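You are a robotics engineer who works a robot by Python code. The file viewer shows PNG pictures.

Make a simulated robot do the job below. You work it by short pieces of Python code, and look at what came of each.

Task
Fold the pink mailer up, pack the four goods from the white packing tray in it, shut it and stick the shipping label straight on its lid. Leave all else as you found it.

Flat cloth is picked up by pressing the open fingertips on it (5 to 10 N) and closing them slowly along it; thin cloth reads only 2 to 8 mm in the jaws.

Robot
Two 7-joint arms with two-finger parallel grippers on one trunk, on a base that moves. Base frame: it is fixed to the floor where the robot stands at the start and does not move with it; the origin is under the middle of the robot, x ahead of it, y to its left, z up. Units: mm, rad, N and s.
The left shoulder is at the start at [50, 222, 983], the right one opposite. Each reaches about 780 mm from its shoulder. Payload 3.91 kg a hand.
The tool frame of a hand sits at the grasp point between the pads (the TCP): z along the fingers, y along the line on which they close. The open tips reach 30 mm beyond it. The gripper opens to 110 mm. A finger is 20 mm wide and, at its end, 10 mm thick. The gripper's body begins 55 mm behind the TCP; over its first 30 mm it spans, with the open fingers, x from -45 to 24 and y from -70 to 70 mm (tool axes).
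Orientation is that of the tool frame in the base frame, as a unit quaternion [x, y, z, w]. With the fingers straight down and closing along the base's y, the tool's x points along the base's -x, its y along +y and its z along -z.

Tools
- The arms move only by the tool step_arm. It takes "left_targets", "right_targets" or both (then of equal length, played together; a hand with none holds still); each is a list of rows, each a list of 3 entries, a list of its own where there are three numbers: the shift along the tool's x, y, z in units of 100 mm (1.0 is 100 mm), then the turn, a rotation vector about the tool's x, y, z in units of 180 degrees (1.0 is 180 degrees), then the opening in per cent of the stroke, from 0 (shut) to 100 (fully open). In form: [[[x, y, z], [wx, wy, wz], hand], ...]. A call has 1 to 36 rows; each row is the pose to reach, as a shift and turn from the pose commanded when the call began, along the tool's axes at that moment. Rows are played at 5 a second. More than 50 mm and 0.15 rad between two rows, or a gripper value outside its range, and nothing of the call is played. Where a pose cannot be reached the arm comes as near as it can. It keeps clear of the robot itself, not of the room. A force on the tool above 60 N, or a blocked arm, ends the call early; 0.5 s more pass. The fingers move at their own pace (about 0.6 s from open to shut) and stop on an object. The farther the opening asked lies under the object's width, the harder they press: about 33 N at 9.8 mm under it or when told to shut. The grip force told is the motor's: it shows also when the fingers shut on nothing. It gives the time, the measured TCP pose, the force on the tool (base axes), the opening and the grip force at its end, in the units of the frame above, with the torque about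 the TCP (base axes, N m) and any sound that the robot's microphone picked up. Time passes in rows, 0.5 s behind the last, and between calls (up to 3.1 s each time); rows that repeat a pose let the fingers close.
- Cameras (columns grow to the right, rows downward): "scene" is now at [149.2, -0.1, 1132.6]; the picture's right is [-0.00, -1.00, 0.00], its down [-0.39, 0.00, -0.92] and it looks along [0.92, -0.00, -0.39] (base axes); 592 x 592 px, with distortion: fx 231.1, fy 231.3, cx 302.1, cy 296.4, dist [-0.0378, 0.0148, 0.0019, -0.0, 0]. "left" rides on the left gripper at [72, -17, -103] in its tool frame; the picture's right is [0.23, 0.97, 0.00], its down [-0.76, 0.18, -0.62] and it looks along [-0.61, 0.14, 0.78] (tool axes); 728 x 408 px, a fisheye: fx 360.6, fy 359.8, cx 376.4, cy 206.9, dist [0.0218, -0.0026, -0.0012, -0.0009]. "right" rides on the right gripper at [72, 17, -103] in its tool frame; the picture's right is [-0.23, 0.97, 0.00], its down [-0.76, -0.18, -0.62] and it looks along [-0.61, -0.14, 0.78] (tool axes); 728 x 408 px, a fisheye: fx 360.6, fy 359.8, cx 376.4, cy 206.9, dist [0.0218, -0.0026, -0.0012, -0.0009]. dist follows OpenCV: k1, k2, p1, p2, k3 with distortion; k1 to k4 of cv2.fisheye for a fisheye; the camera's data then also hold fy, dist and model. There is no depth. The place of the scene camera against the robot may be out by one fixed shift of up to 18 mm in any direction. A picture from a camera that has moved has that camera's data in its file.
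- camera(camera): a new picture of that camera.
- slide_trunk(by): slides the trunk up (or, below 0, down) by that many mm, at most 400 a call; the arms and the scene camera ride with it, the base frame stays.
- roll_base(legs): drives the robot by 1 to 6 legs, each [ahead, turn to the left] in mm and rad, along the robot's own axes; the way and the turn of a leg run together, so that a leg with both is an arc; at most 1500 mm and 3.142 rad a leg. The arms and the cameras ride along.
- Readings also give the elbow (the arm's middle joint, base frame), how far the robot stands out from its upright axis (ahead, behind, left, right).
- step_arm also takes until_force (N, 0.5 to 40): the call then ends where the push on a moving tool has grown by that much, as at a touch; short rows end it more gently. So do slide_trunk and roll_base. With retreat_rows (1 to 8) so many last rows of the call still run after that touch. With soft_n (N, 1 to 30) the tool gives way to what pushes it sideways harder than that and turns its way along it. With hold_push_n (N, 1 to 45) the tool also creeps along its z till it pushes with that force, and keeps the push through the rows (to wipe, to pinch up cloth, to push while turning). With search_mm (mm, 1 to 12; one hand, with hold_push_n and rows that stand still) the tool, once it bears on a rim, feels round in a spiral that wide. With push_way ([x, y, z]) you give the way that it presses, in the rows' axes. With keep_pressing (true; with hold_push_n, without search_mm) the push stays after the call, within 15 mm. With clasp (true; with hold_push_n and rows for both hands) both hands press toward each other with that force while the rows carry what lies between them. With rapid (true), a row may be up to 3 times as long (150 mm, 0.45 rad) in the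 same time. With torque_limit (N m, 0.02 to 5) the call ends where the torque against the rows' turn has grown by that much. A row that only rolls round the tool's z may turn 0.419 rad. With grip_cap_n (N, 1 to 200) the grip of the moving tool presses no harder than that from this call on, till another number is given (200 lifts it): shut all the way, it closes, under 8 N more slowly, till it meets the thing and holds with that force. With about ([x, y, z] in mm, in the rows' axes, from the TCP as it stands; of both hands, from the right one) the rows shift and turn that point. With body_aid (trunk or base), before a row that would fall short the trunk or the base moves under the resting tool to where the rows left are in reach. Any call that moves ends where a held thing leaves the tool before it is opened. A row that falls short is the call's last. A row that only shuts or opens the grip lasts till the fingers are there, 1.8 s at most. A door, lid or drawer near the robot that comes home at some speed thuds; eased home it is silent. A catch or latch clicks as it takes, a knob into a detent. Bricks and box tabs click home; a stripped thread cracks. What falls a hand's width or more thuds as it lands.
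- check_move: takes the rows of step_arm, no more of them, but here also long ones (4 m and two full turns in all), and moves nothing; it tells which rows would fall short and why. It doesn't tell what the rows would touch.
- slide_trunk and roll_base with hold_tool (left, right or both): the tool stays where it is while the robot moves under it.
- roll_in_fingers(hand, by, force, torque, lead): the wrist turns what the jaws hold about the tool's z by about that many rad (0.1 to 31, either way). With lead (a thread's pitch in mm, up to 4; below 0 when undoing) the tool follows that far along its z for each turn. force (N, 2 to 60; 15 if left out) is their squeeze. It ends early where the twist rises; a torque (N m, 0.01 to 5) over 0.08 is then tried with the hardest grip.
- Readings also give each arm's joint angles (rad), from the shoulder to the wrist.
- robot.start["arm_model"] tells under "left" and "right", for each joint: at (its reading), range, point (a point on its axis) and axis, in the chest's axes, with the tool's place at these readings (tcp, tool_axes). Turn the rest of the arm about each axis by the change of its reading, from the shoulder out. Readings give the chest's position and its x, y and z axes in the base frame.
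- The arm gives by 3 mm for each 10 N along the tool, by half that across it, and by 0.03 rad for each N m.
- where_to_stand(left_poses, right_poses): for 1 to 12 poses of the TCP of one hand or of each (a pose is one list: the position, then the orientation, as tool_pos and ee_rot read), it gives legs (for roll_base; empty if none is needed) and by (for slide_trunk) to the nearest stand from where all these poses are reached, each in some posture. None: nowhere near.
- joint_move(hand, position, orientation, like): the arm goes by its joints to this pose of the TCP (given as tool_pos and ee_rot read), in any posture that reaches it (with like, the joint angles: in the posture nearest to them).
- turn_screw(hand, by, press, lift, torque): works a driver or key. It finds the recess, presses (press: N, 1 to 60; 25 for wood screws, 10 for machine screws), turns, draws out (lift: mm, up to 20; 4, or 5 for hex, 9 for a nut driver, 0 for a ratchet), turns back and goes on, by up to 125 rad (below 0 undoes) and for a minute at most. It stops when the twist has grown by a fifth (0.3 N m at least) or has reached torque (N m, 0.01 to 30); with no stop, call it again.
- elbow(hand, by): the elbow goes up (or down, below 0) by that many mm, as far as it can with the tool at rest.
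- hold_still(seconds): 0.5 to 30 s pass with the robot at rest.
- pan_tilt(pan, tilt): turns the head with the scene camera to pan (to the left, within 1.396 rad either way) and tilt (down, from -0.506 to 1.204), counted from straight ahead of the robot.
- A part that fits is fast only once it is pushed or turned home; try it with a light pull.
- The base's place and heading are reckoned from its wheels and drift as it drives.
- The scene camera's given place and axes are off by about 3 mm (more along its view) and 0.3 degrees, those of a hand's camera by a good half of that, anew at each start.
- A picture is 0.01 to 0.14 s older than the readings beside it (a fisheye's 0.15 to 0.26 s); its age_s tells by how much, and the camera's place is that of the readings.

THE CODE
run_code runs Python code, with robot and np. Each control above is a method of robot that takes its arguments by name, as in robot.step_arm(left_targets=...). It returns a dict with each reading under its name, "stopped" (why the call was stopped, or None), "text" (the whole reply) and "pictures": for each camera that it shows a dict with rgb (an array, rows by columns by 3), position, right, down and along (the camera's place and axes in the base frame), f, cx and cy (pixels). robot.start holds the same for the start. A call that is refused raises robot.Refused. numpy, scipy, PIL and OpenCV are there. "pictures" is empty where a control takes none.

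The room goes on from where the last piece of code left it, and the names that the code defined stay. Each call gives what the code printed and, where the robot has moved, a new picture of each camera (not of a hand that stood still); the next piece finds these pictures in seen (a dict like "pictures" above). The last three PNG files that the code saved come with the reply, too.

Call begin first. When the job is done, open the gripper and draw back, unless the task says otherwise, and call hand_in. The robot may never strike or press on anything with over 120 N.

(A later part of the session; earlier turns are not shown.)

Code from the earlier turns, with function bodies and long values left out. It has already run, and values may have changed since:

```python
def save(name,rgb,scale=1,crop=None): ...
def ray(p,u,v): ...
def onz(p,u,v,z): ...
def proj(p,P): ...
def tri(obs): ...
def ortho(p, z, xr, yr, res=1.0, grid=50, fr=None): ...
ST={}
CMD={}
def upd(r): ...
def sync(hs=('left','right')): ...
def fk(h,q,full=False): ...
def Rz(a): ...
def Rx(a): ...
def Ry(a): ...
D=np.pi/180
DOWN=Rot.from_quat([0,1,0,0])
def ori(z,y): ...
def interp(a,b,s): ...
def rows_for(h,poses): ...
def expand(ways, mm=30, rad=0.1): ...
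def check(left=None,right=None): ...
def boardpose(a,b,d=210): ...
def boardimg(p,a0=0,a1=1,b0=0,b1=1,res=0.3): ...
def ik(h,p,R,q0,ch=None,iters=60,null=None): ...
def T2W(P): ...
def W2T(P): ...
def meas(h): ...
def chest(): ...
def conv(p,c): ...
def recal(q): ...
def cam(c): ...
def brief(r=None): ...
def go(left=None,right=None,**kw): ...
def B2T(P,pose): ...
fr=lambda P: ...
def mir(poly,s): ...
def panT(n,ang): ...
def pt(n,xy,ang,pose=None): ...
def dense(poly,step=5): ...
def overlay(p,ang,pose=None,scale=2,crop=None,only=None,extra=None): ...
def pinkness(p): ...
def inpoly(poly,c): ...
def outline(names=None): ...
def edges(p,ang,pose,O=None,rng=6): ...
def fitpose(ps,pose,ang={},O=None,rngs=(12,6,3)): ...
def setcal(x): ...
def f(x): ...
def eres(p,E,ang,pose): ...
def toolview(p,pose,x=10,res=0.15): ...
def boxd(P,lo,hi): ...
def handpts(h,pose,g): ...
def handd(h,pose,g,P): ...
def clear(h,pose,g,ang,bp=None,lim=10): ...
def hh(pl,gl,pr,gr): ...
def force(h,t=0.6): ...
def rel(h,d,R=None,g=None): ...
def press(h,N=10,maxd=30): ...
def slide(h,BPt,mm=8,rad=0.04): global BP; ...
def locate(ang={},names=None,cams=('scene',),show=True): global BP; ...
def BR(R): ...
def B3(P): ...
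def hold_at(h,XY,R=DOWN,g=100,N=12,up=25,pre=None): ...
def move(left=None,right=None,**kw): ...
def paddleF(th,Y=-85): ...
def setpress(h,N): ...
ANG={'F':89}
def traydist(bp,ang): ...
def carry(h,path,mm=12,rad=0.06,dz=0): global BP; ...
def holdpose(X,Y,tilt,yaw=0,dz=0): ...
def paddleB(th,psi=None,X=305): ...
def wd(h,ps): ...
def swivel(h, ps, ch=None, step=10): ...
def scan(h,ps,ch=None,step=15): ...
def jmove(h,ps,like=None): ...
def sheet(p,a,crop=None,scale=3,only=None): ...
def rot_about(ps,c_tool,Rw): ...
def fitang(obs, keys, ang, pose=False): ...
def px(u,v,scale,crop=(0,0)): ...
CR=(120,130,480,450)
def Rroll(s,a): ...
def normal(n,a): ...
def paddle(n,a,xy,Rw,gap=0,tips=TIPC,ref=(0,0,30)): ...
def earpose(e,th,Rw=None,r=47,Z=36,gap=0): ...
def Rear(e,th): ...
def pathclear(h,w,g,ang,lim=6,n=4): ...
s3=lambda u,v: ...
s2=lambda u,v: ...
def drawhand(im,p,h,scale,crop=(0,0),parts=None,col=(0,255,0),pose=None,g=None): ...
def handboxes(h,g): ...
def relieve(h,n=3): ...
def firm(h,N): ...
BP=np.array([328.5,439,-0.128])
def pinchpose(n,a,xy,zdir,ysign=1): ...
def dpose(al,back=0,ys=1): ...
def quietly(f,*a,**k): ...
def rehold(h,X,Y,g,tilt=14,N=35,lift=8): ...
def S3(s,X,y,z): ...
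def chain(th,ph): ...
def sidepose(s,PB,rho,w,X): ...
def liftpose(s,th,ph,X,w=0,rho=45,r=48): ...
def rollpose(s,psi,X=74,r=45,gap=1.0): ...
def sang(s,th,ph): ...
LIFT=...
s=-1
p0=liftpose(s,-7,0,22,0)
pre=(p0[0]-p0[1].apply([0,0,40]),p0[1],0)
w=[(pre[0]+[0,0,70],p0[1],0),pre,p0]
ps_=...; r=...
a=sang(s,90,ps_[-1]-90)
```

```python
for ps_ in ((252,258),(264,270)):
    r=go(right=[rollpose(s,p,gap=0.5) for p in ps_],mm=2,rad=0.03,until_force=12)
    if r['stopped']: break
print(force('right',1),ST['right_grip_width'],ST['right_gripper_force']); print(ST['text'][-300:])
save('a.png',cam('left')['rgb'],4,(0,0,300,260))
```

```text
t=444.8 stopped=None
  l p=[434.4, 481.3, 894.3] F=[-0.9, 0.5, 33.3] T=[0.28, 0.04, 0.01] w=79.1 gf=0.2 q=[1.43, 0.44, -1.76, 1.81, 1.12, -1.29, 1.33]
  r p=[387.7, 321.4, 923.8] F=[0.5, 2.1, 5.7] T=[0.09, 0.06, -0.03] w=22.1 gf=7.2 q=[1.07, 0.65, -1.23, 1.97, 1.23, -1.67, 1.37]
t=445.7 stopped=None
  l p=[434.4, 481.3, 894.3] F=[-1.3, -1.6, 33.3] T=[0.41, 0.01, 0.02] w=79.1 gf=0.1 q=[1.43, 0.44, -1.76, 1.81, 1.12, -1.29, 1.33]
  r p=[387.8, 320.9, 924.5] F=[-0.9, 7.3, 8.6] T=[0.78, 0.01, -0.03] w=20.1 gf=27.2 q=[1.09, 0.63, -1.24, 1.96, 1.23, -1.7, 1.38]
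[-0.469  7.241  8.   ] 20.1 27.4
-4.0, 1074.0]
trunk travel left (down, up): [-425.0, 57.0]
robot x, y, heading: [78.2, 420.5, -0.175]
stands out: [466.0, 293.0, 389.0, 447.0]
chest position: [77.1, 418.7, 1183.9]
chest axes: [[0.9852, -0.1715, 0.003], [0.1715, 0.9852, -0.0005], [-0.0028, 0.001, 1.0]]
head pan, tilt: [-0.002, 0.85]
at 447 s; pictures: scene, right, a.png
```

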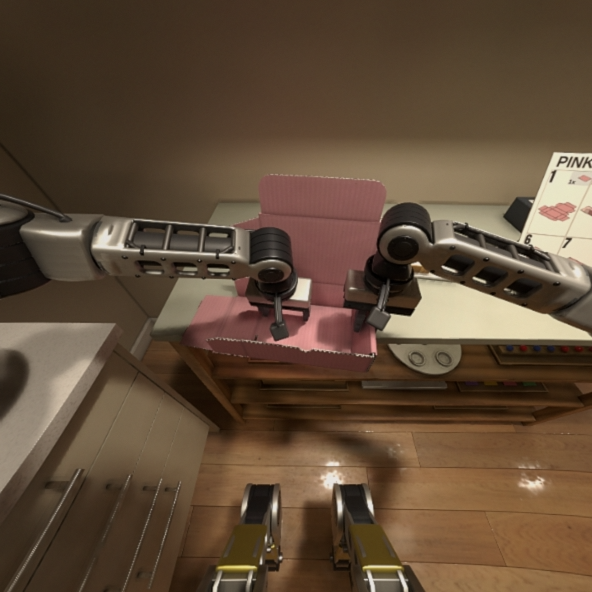

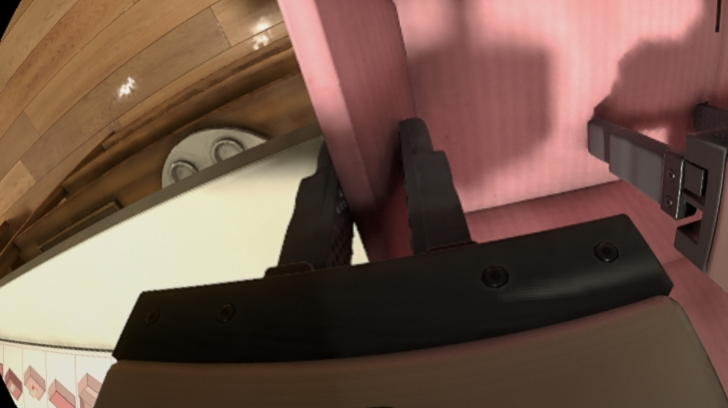

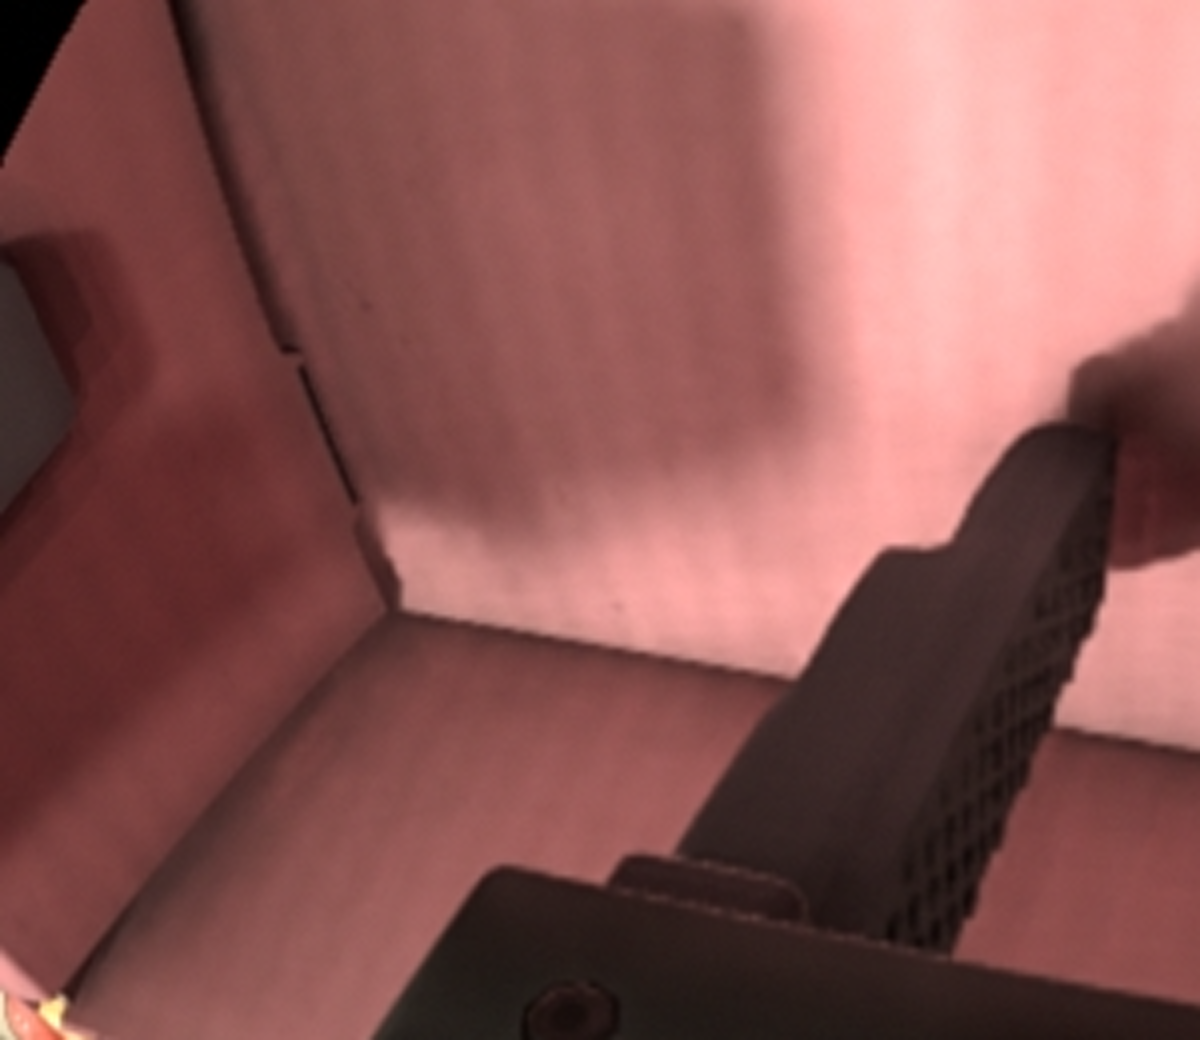

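```python
def say(r): return [l for l in r['text'].split('\n') if not l.startswith(('time_s','left_','right_','trunk travel','robot x','stands out','chest','head pan','left joints allow','right joints allow'))]
def jaw(s,yA,z,w,rho=0,X=74):
    e=np.array([np.cos(rho*D),np.sin(rho*D)]); return sidepose(s,np.array([yA,z])+w*e,rho,w,X)
r=go(right=[jaw(s,-1.8,28,27)]*2,quiet=True); print(force('right',0.6),ST['right_grip_width'],ST['right_gripper_force'],meas('right')[0])
r=go(right=[jaw(s,-1.8,22,30)]*2,mm=3,quiet=True); print(force('right',0.6),ST['right_grip_width'],ST['right_gripper_force'],meas('right')[0])
save('a.png',cam('left')['rgb'],4,(0,0,300,260))
for z,w in ((23,26),(25,22),(26,18),(27,14)):
    r=go(right=[jaw(s,-1.3,z,w)]*2,mm=3,quiet=True); print(z,w,say(r),force('right',0.6),ST['right_grip_width'],ST['right_gripper_force'],meas('right')[0],say(ST))
save('b.png',cam('left')['rgb'],4,(0,0,300,260))
```

```text
[-0.828 -0.464 -0.9  ] 27.9 1.1 [388.463 324.97  918.6  ]
[-1.553 -0.399  0.5  ] 31.0 1.4 [388.121 326.228 913.3  ]
23 26 [] [-0.721  0.575  0.2  ] 28.8 1.1 [388.075 325.405 914.2  ] []
25 22 [] [ 0.673  0.74  -5.9  ] 24.3 8.5 [387.675 322.172 915.6  ] []
26 18 [] [ 1.654  3.065 -5.5  ] 22.4 12.5 [387.535 321.84  916.2  ] []
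27 14 [] [-0.003  4.276 -4.4  ] 18.6 16.3 [387.7   320.446 917.   ] []
at 455 s; pictures: scene, right, a.png, b.png
```

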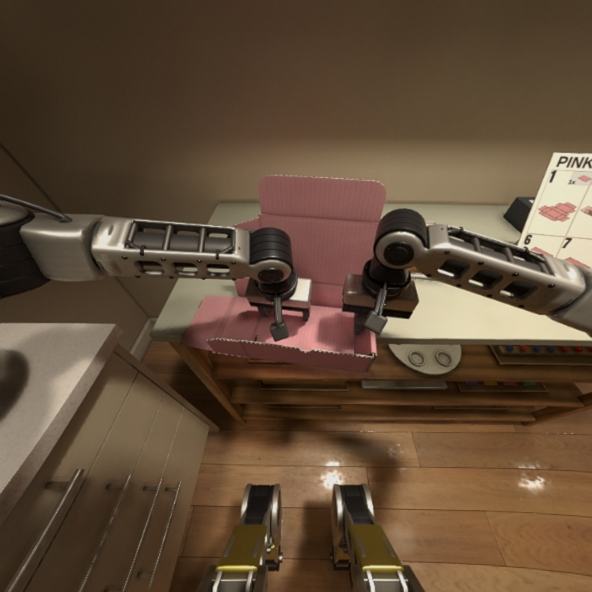

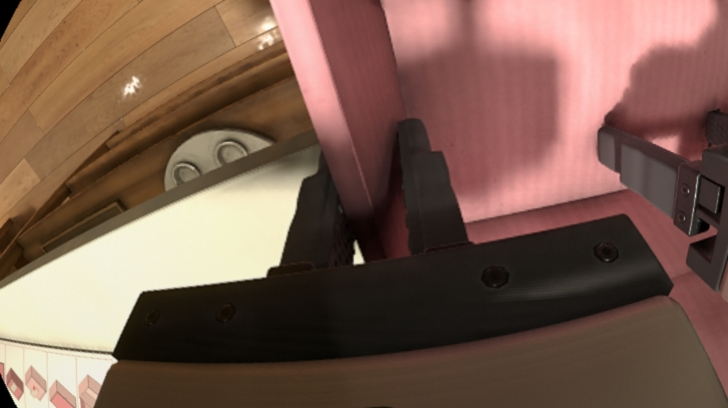

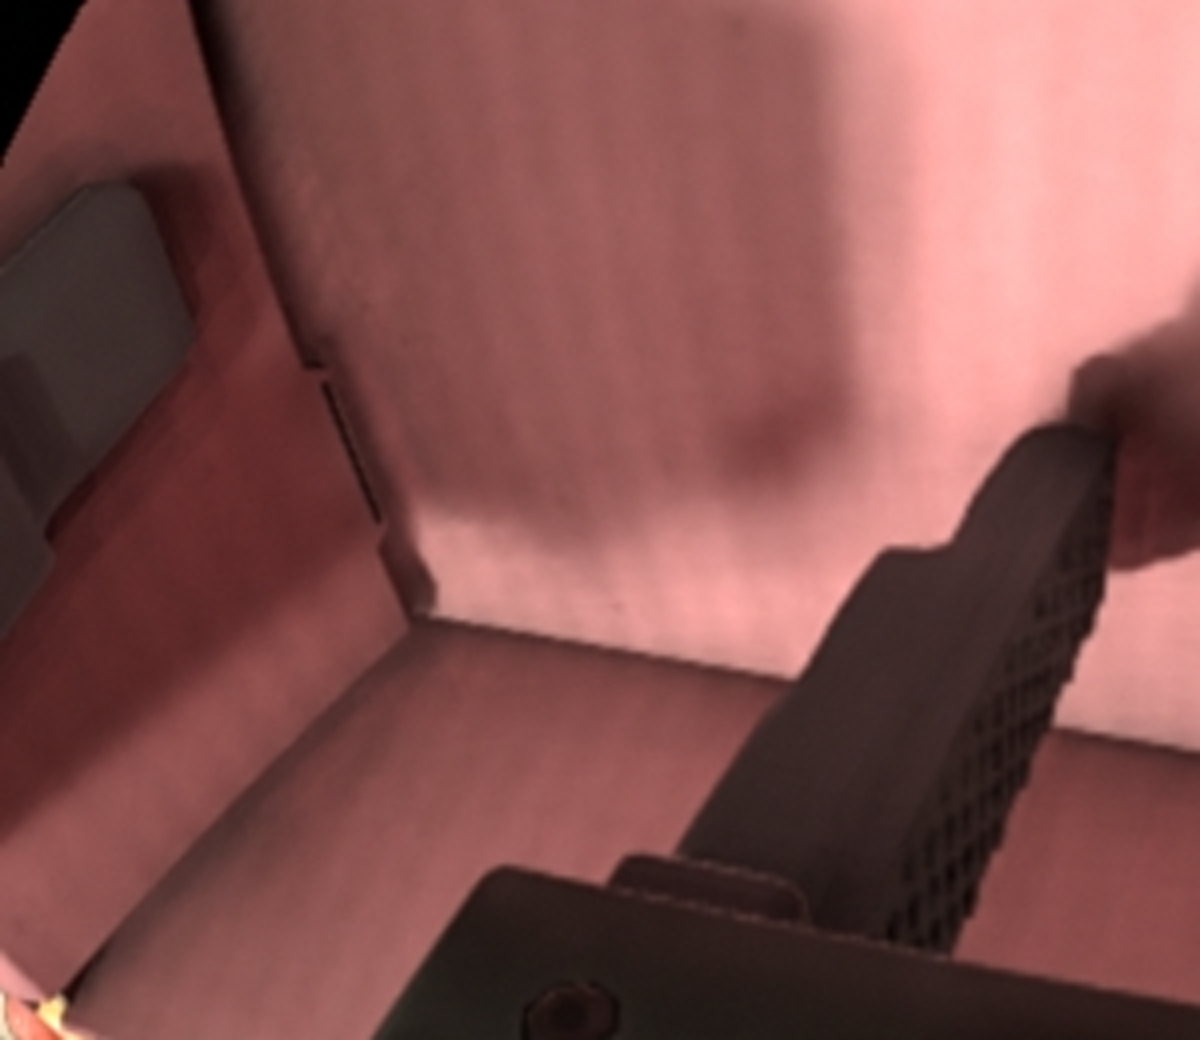

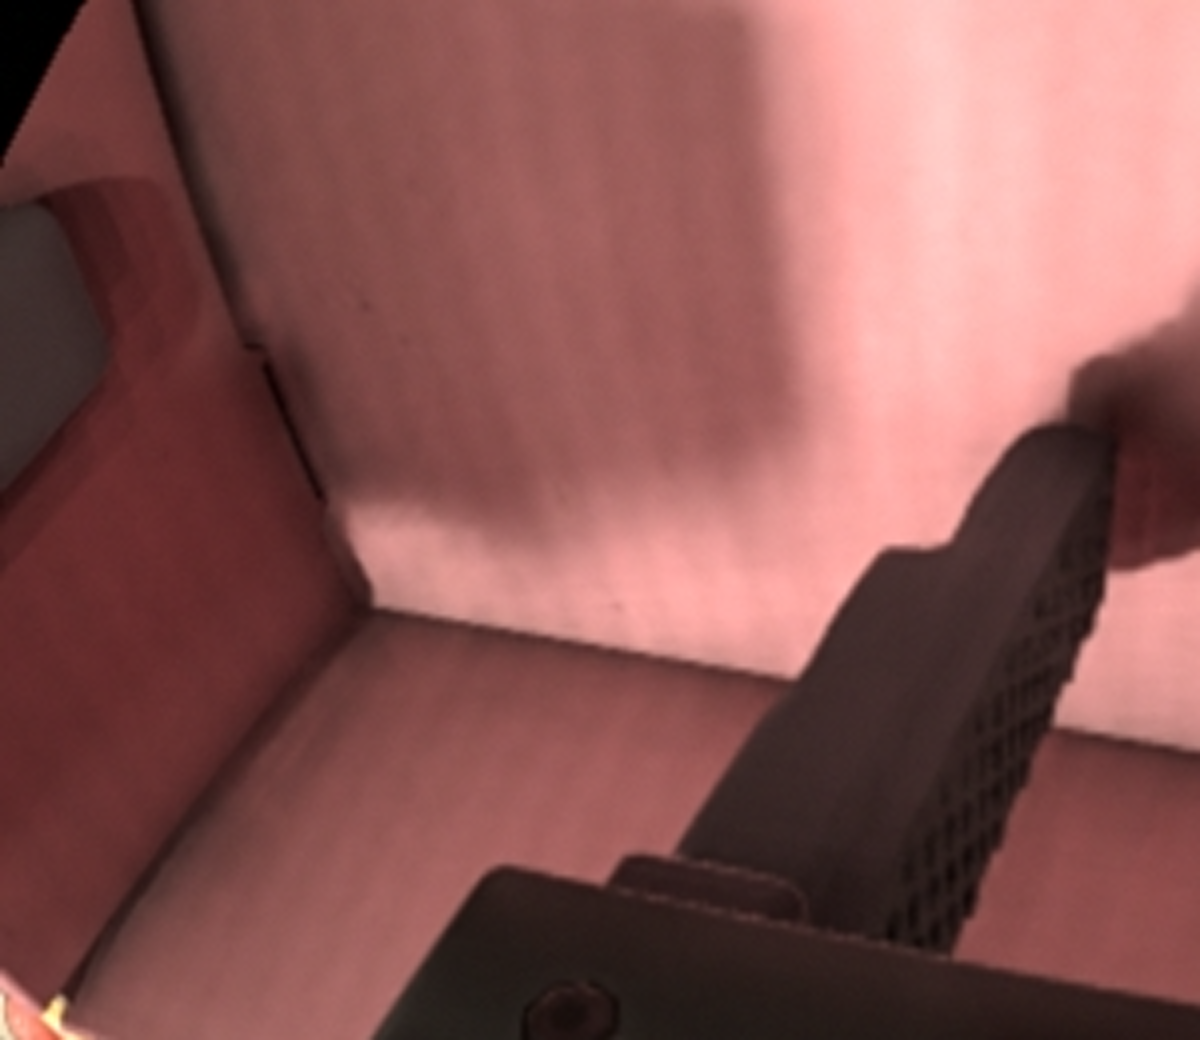

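```python
def squeeze(h,s,z,wc,rho=0):
    wa=ST[h+'_grip_width']-1.5; ps=jaw(s,-1.3,z,wa,rho)
    r=go(**{h:[(ps[0],ps[1],max(wc,0)/1.1)]*2},mm=3,quiet=True); a=say(r); F=force(h,0.6)
    print('z',z,'wc',wc,a,F,'w',ST[h+'_grip_width'],'gf',ST[h+'_gripper_force'],W2T(ST[h+'_wrist_torque']),say(ST))
    return any('click' in l for l in a+say(ST))
for z,w in ((27.5,10.5),(28,7),(28,3)):
    if squeeze('right',s,z,w): break
save('a.png',cam('left')['rgb'],4,(0,0,300,260))
```

```text
z 27.5 wc 10.5 [] [ 1.508 -2.562 -4.4  ] w 17.0 gf 19.9 [0.371 0.03  0.02 ] []
z 28 wc 7 [] [-0.805 -4.837 -2.2  ] w 11.1 gf 13.4 [0.055 0.031 0.01 ] []
z 28 wc 3 [] [-2.502 -1.293 -1.9  ] w 8.5 gf 20.1 [-0.058  0.091 -0.01 ] []
at 459 s; pictures: scene, right, a.png
```

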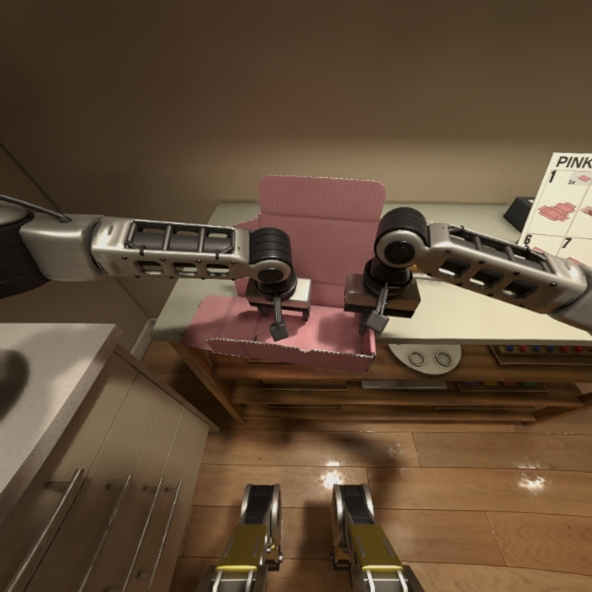

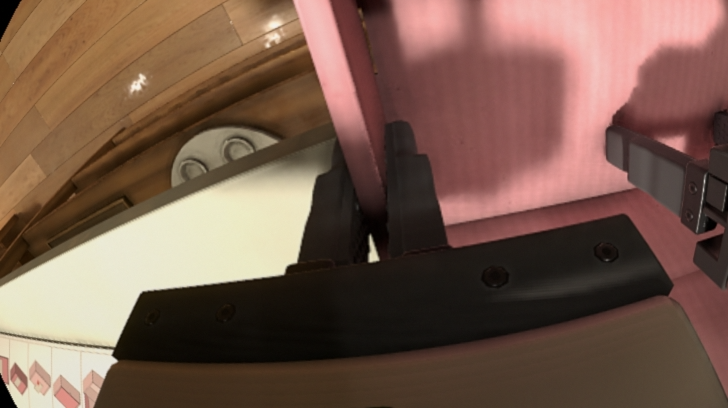

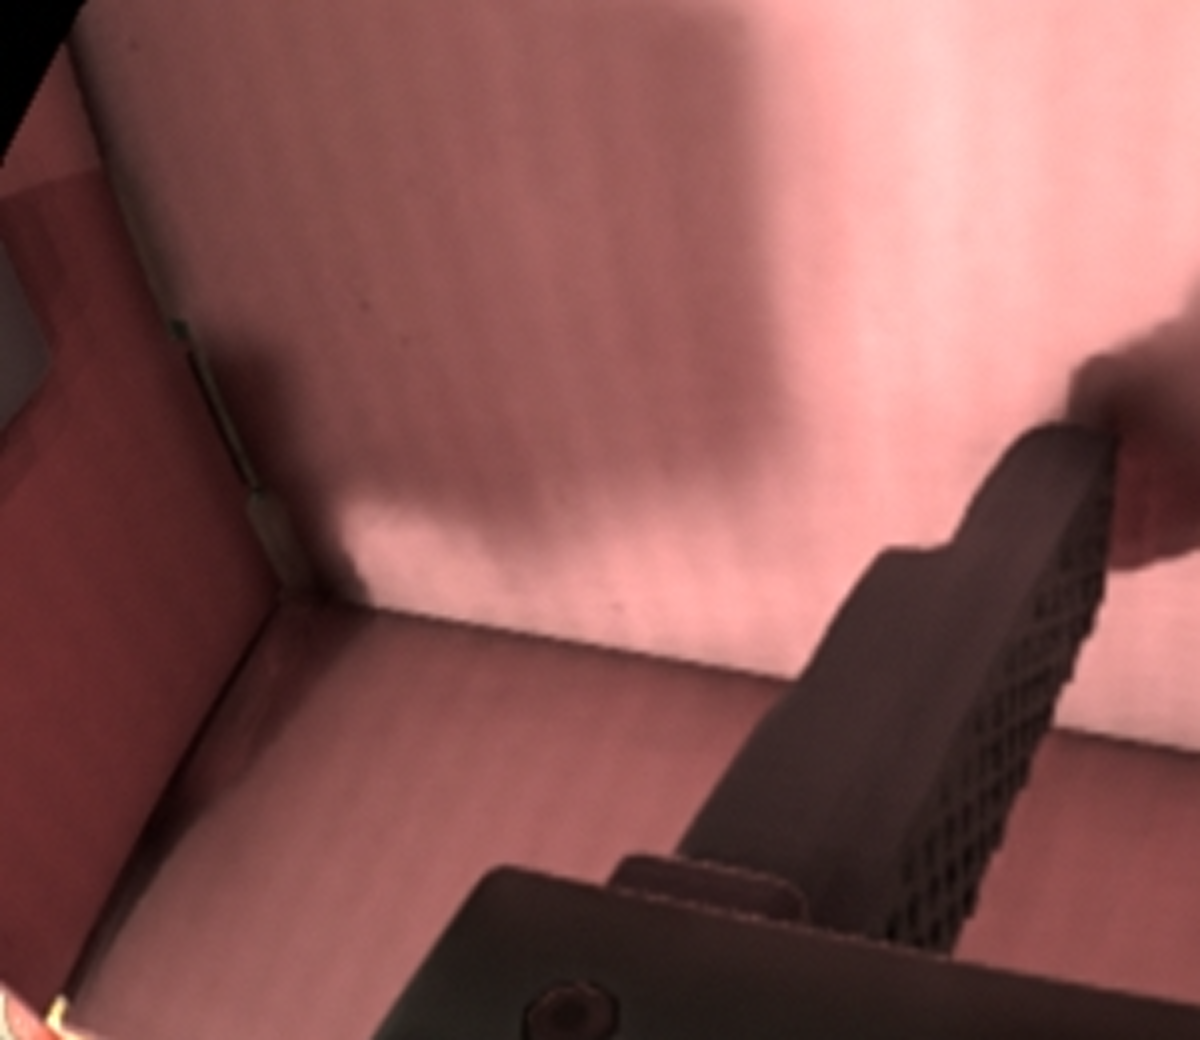

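```python
for z in (25,22,19):
    wa=ST['right_grip_width']; ps=jaw(s,-1.3,z,wa)
    r=go(right=[(ps[0],ps[1],4/1.1)],mm=1.5,quiet=True,until_force=25); a=say(r); F=force('right',0.6)
    print(z,a,F,ST['right_grip_width'],ST['right_gripper_force'],meas('right')[0],say(ST))
    if any('click' in l for l in a+say(ST)) or F[2]>25: break
save('a.png',cam('left')['rgb'],4,(0,0,300,260))
```

```text
25 [] [-0.79 -0.66  3.4 ] 8.5 19.5 [387.061 316.862 918.3  ] []
22 [] [-1.902 -2.298 10.8  ] 8.5 20.2 [387.061 316.862 918.3  ] []
19 [] [-4.353 -2.258 16.9  ] 8.7 20.4 [387.061 316.862 917.9  ] []
at 463 s; pictures: scene, a.png
```

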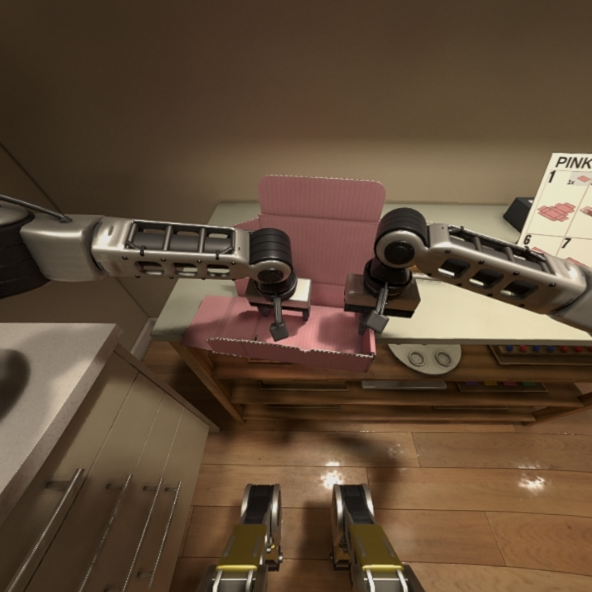

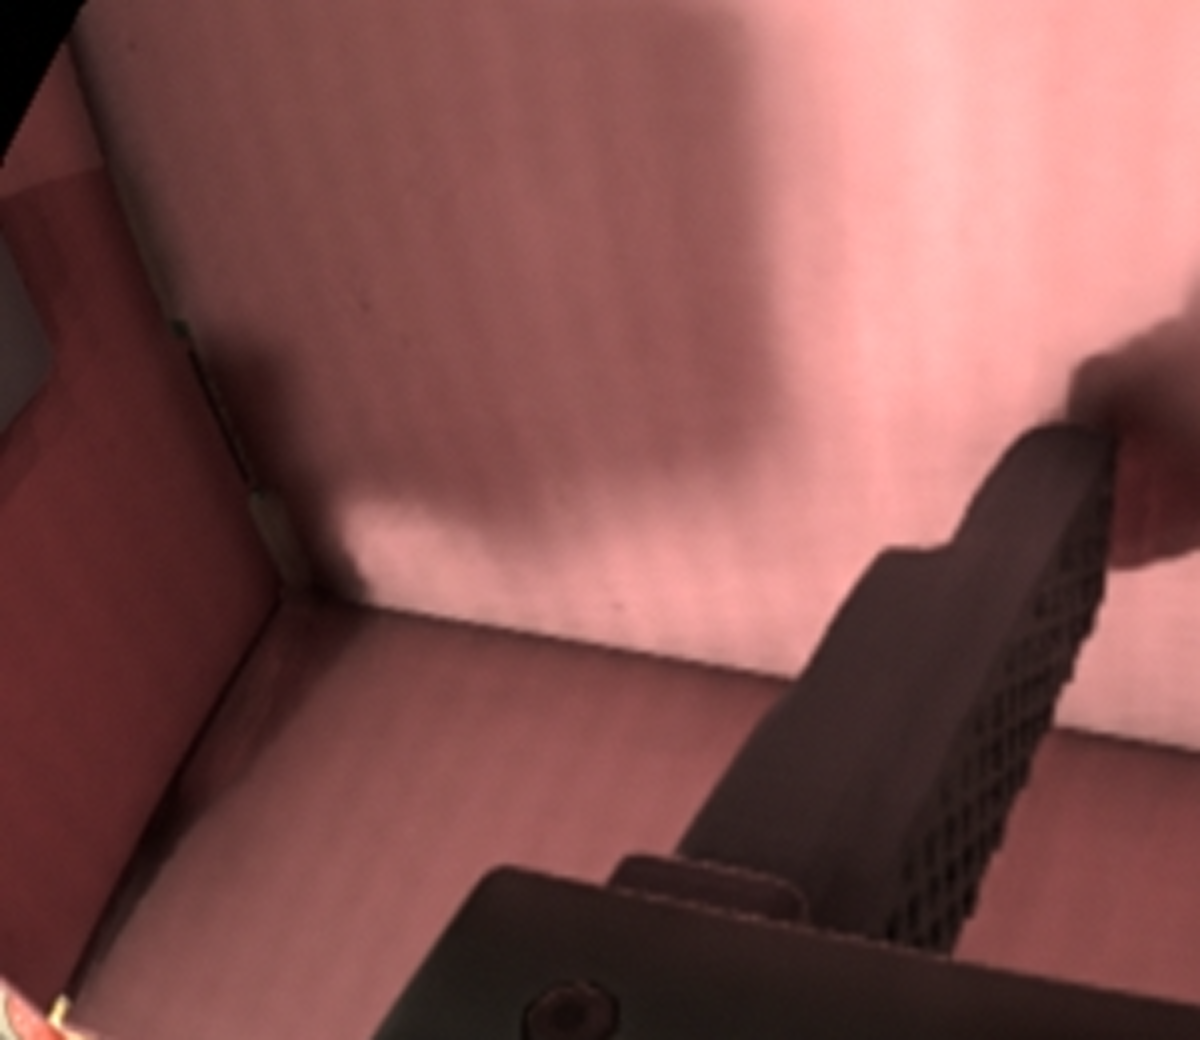

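```python
for cap,z in ((10,19),(5,17),(5,12)):
    ps=jaw(s,-1.3,z,9.2)
    r=go(right=[(ps[0],ps[1],4/1.1)]*2,mm=1.5,quiet=True,grip_cap_n=cap); a=say(r); F=force('right',0.8)
    print(cap,z,a,F,ST['right_grip_width'],ST['right_gripper_force'],meas('right')[0],say(ST))
    if any('click' in l for l in a+say(ST)): break
save('a.png',cam('left')['rgb'],4,(0,0,300,260))
```

```text
10 19 [] [-4.04 -2.3  15.3 ] 8.7 20.4 [387.16  316.881 917.8  ] []
5 17 ['heard: click, click'] [-4.479 -3.198 20.6  ] 9.1 20.6 [387.314 316.605 916.5  ] []
at 465 s; pictures: scene, a.png
```

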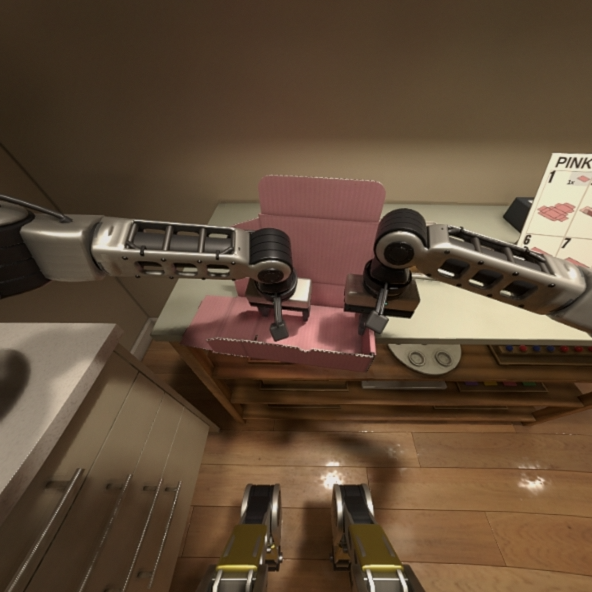

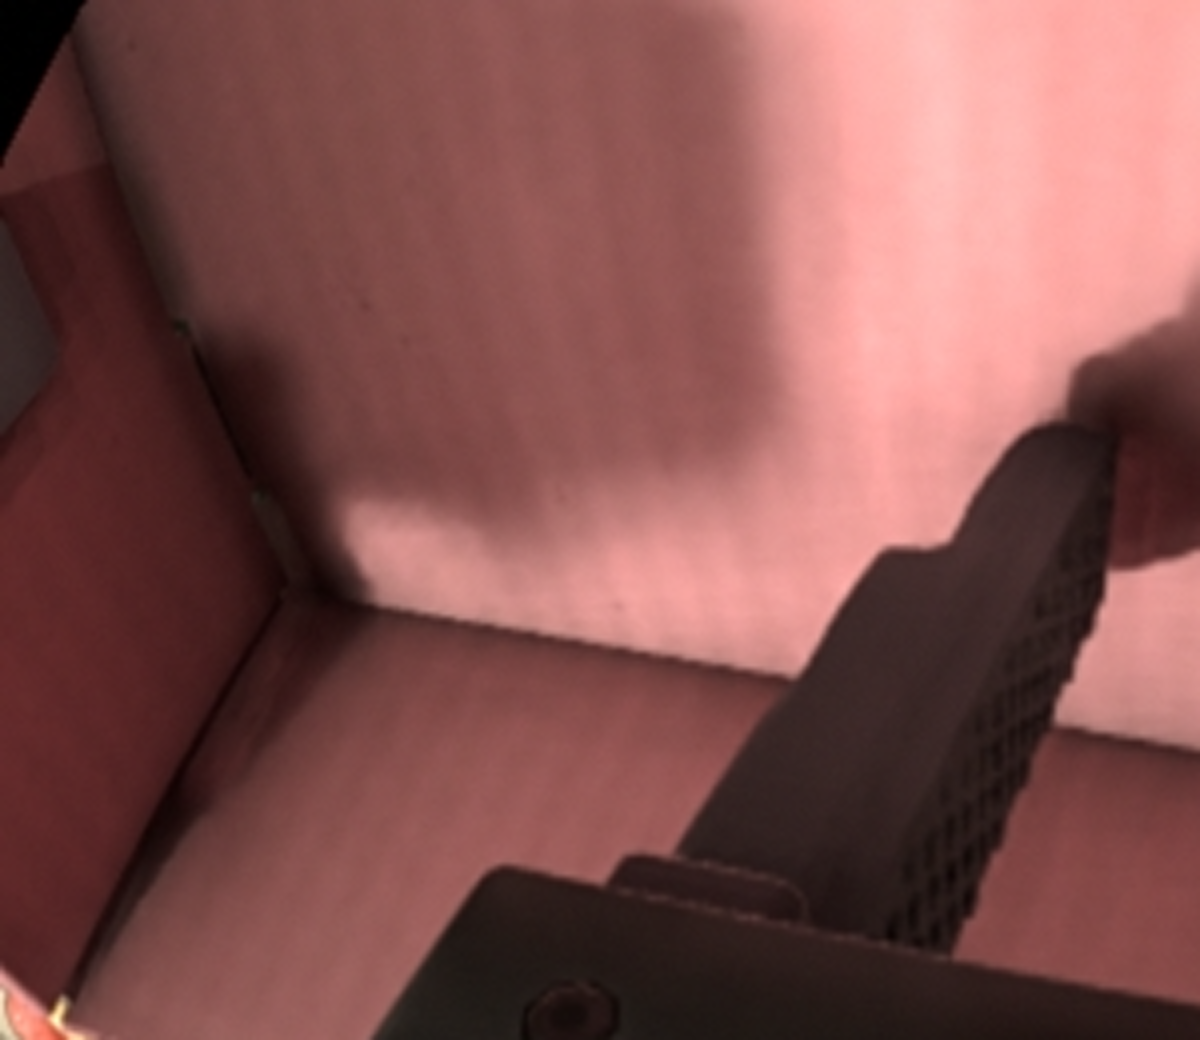

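```python
ps=jaw(s,-1.3,24,9.2)
go(right=[(ps[0],ps[1],4/1.1)],mm=3,quiet=True)
r=go(right=[(ps[0],ps[1],35)]*3,quiet=True,grip_cap_n=200); print(say(r))
r=go(right=[(ps[0]+[0,0,75],ps[1],35)],mm=15,quiet=True); print(say(r)); upd(robot.hold_still(seconds=1)); print(say(ST))
ANG.update(oR=90,sR=90,iR=90,eFR=90,eBR=90)
save('a.png',cam('left')['rgb'],4,(0,0,300,260)); save('b.png',overlay(cam('right'),ANG,BP,2)); save('c.png',overlay(cam('scene'),ANG,BP,3,crop=CR))
```

```text
['heard: click, click']
[]
[]
at 470 s; pictures: scene, right, a.png, b.png, c.png
```

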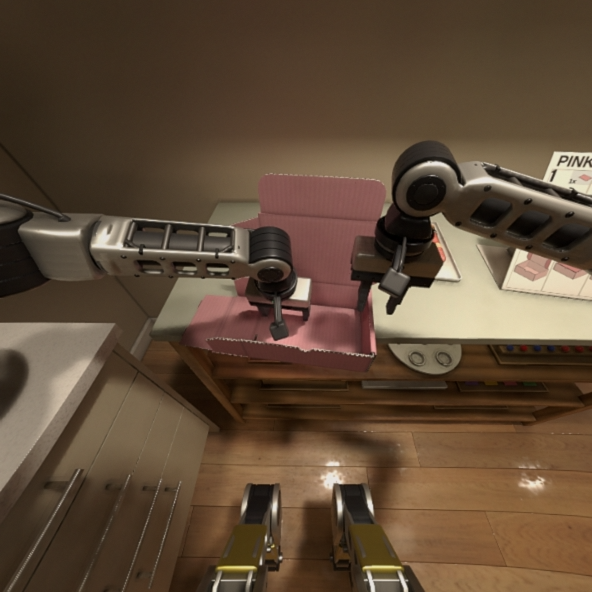

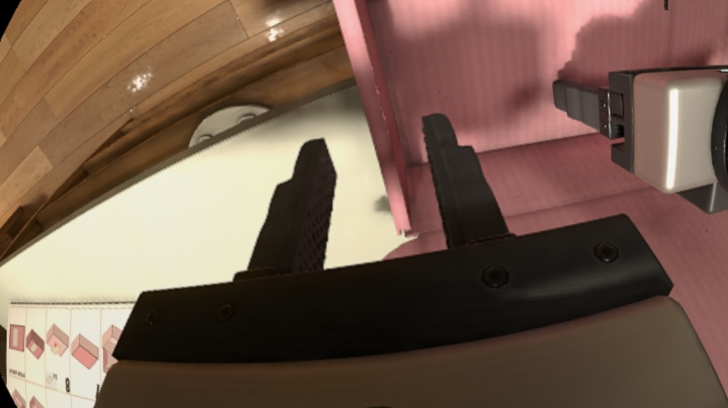

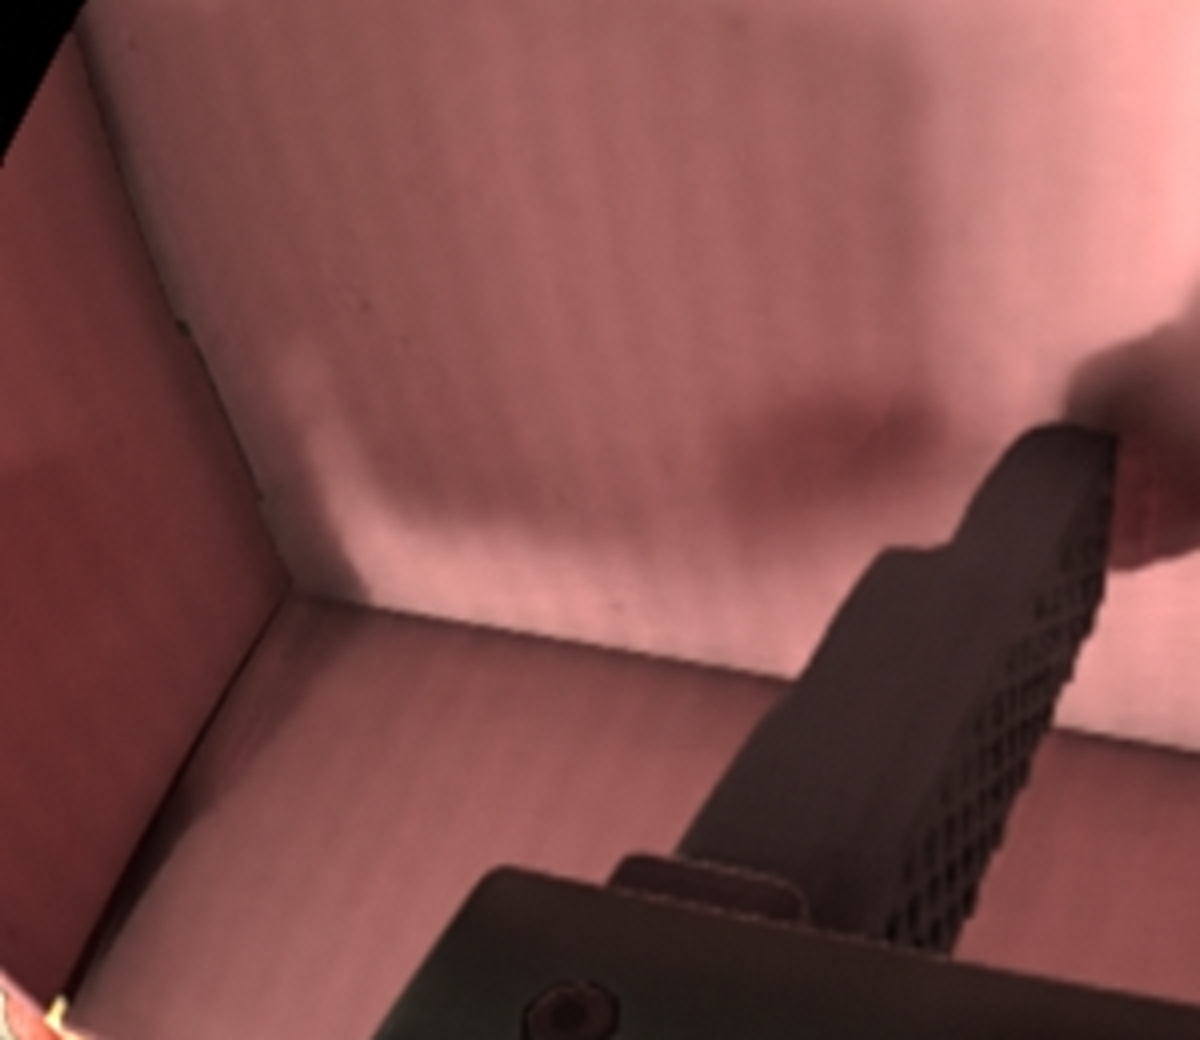

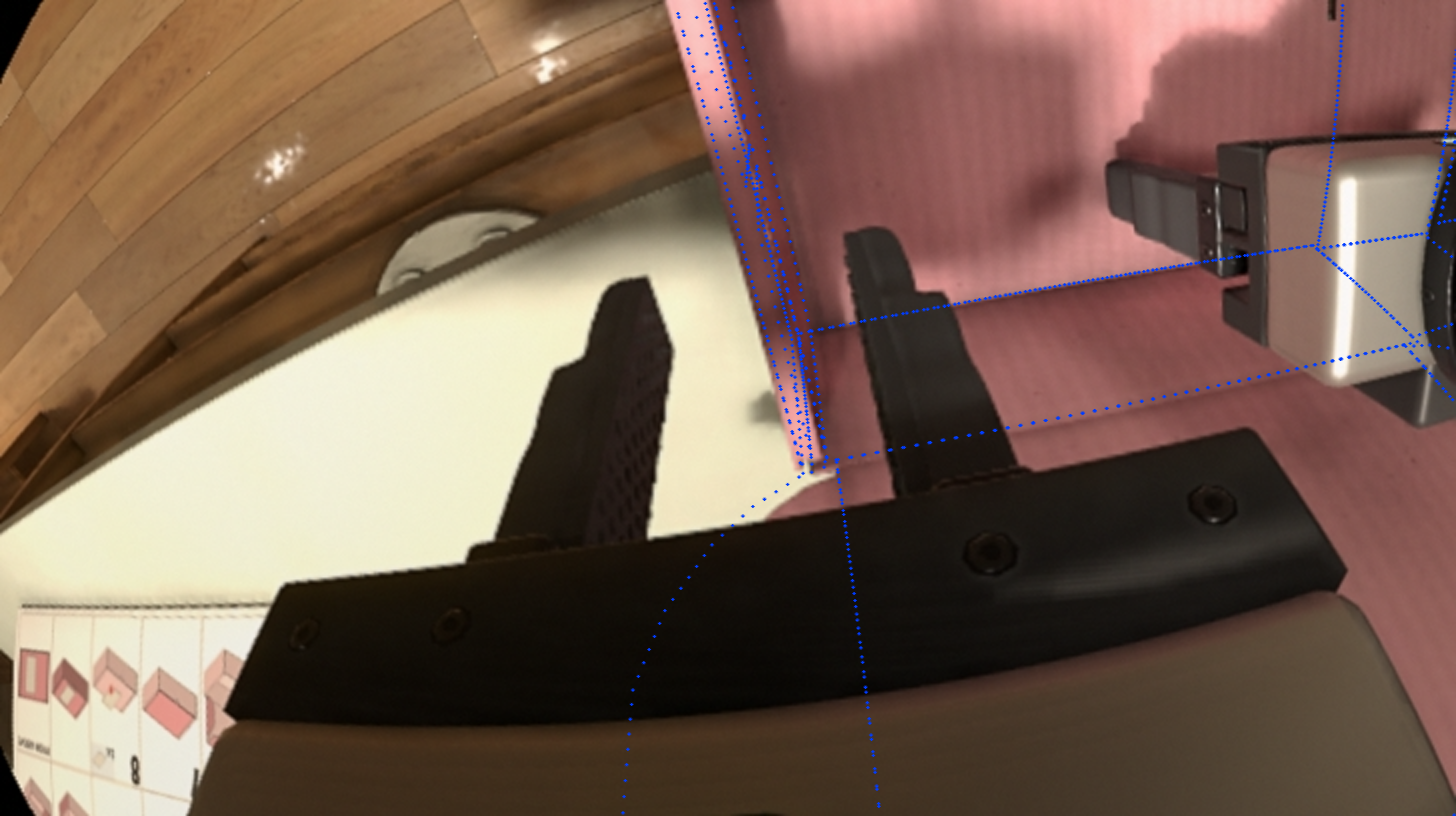

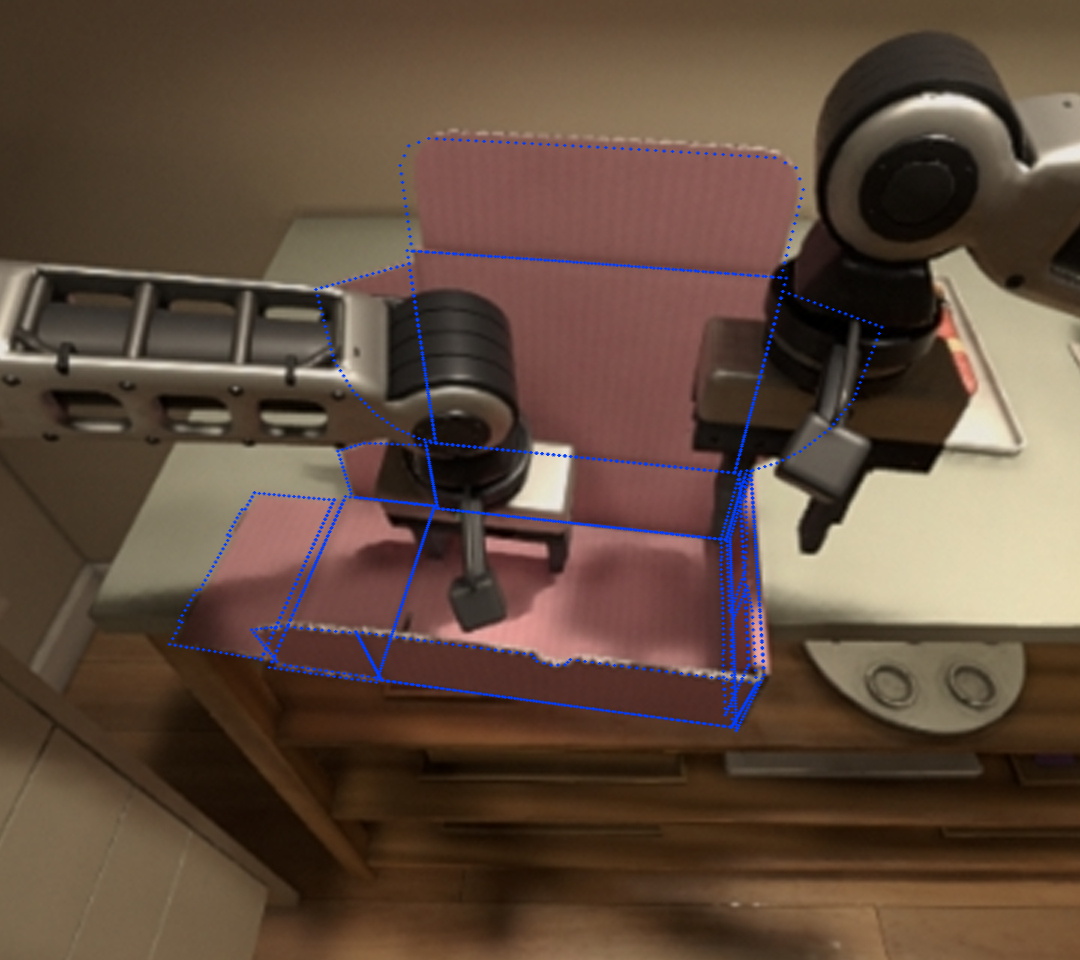

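```python
sync(['right']); ps=jaw(-1,-2,45,10)
go(right=[(ps[0],ps[1],35)],mm=15,quiet=True)
r=go(right=[(ps[0],ps[1],0)]*3,quiet=True,grip_cap_n=12); print(say(r),ST['right_grip_width'],ST['right_gripper_force'])
go(left=[(meas('left')[0]+[0,0,6],CMD['left'][1])],mm=5,quiet=True); sync(['left'])
go(left=[(CMD['left'][0]+[-25,0,100],CMD['left'][1]),([400,640,1060],Ry(-10*D)*DOWN,0)],quiet=True)
carry('right',[(335,345,0.10)],dz=0.5)
r=go(right=rel('right',[0,0,-0.5],g=35)*3,quiet=True,grip_cap_n=200); print(say(r))
go(right=rel('right',[0,0,70]),quiet=True); sync()
locate(ANG,['oL','iL','sL','dL','dR','tuck'],show=False)
CR=(170,130,530,450); save('a.png',overlay(cam('scene'),ANG,BP,3,crop=CR))
```

```text
[] 9.2 20.3
tray clearance, max u, max v near counter [ 87. 496. 658.]
t=480.3 stopped=None
  l p=[400.0, 640.0, 1059.4] F=[-1.4, 0.3, -0.5] T=[-0.02, -0.01, -0.04] w=0.0 gf=25.7 q=[1.74, 0.98, -1.54, 2.1, 1.58, -1.6, 1.1]
  r p=[420.5, 240.5, 936.2] F=[-1.2, 0.7, 3.4] T=[-0.0, -0.05, -0.01] w=9.2 gf=19.7 q=[1.24, 0.84, -1.34, 1.9, 1.36, -1.62, 0.95]
[]
pose (array([344.174, 339.901,   0.123]), 99, 0.6551543788540727)
at 483 s; pictures: scene, right, left, a.png
```

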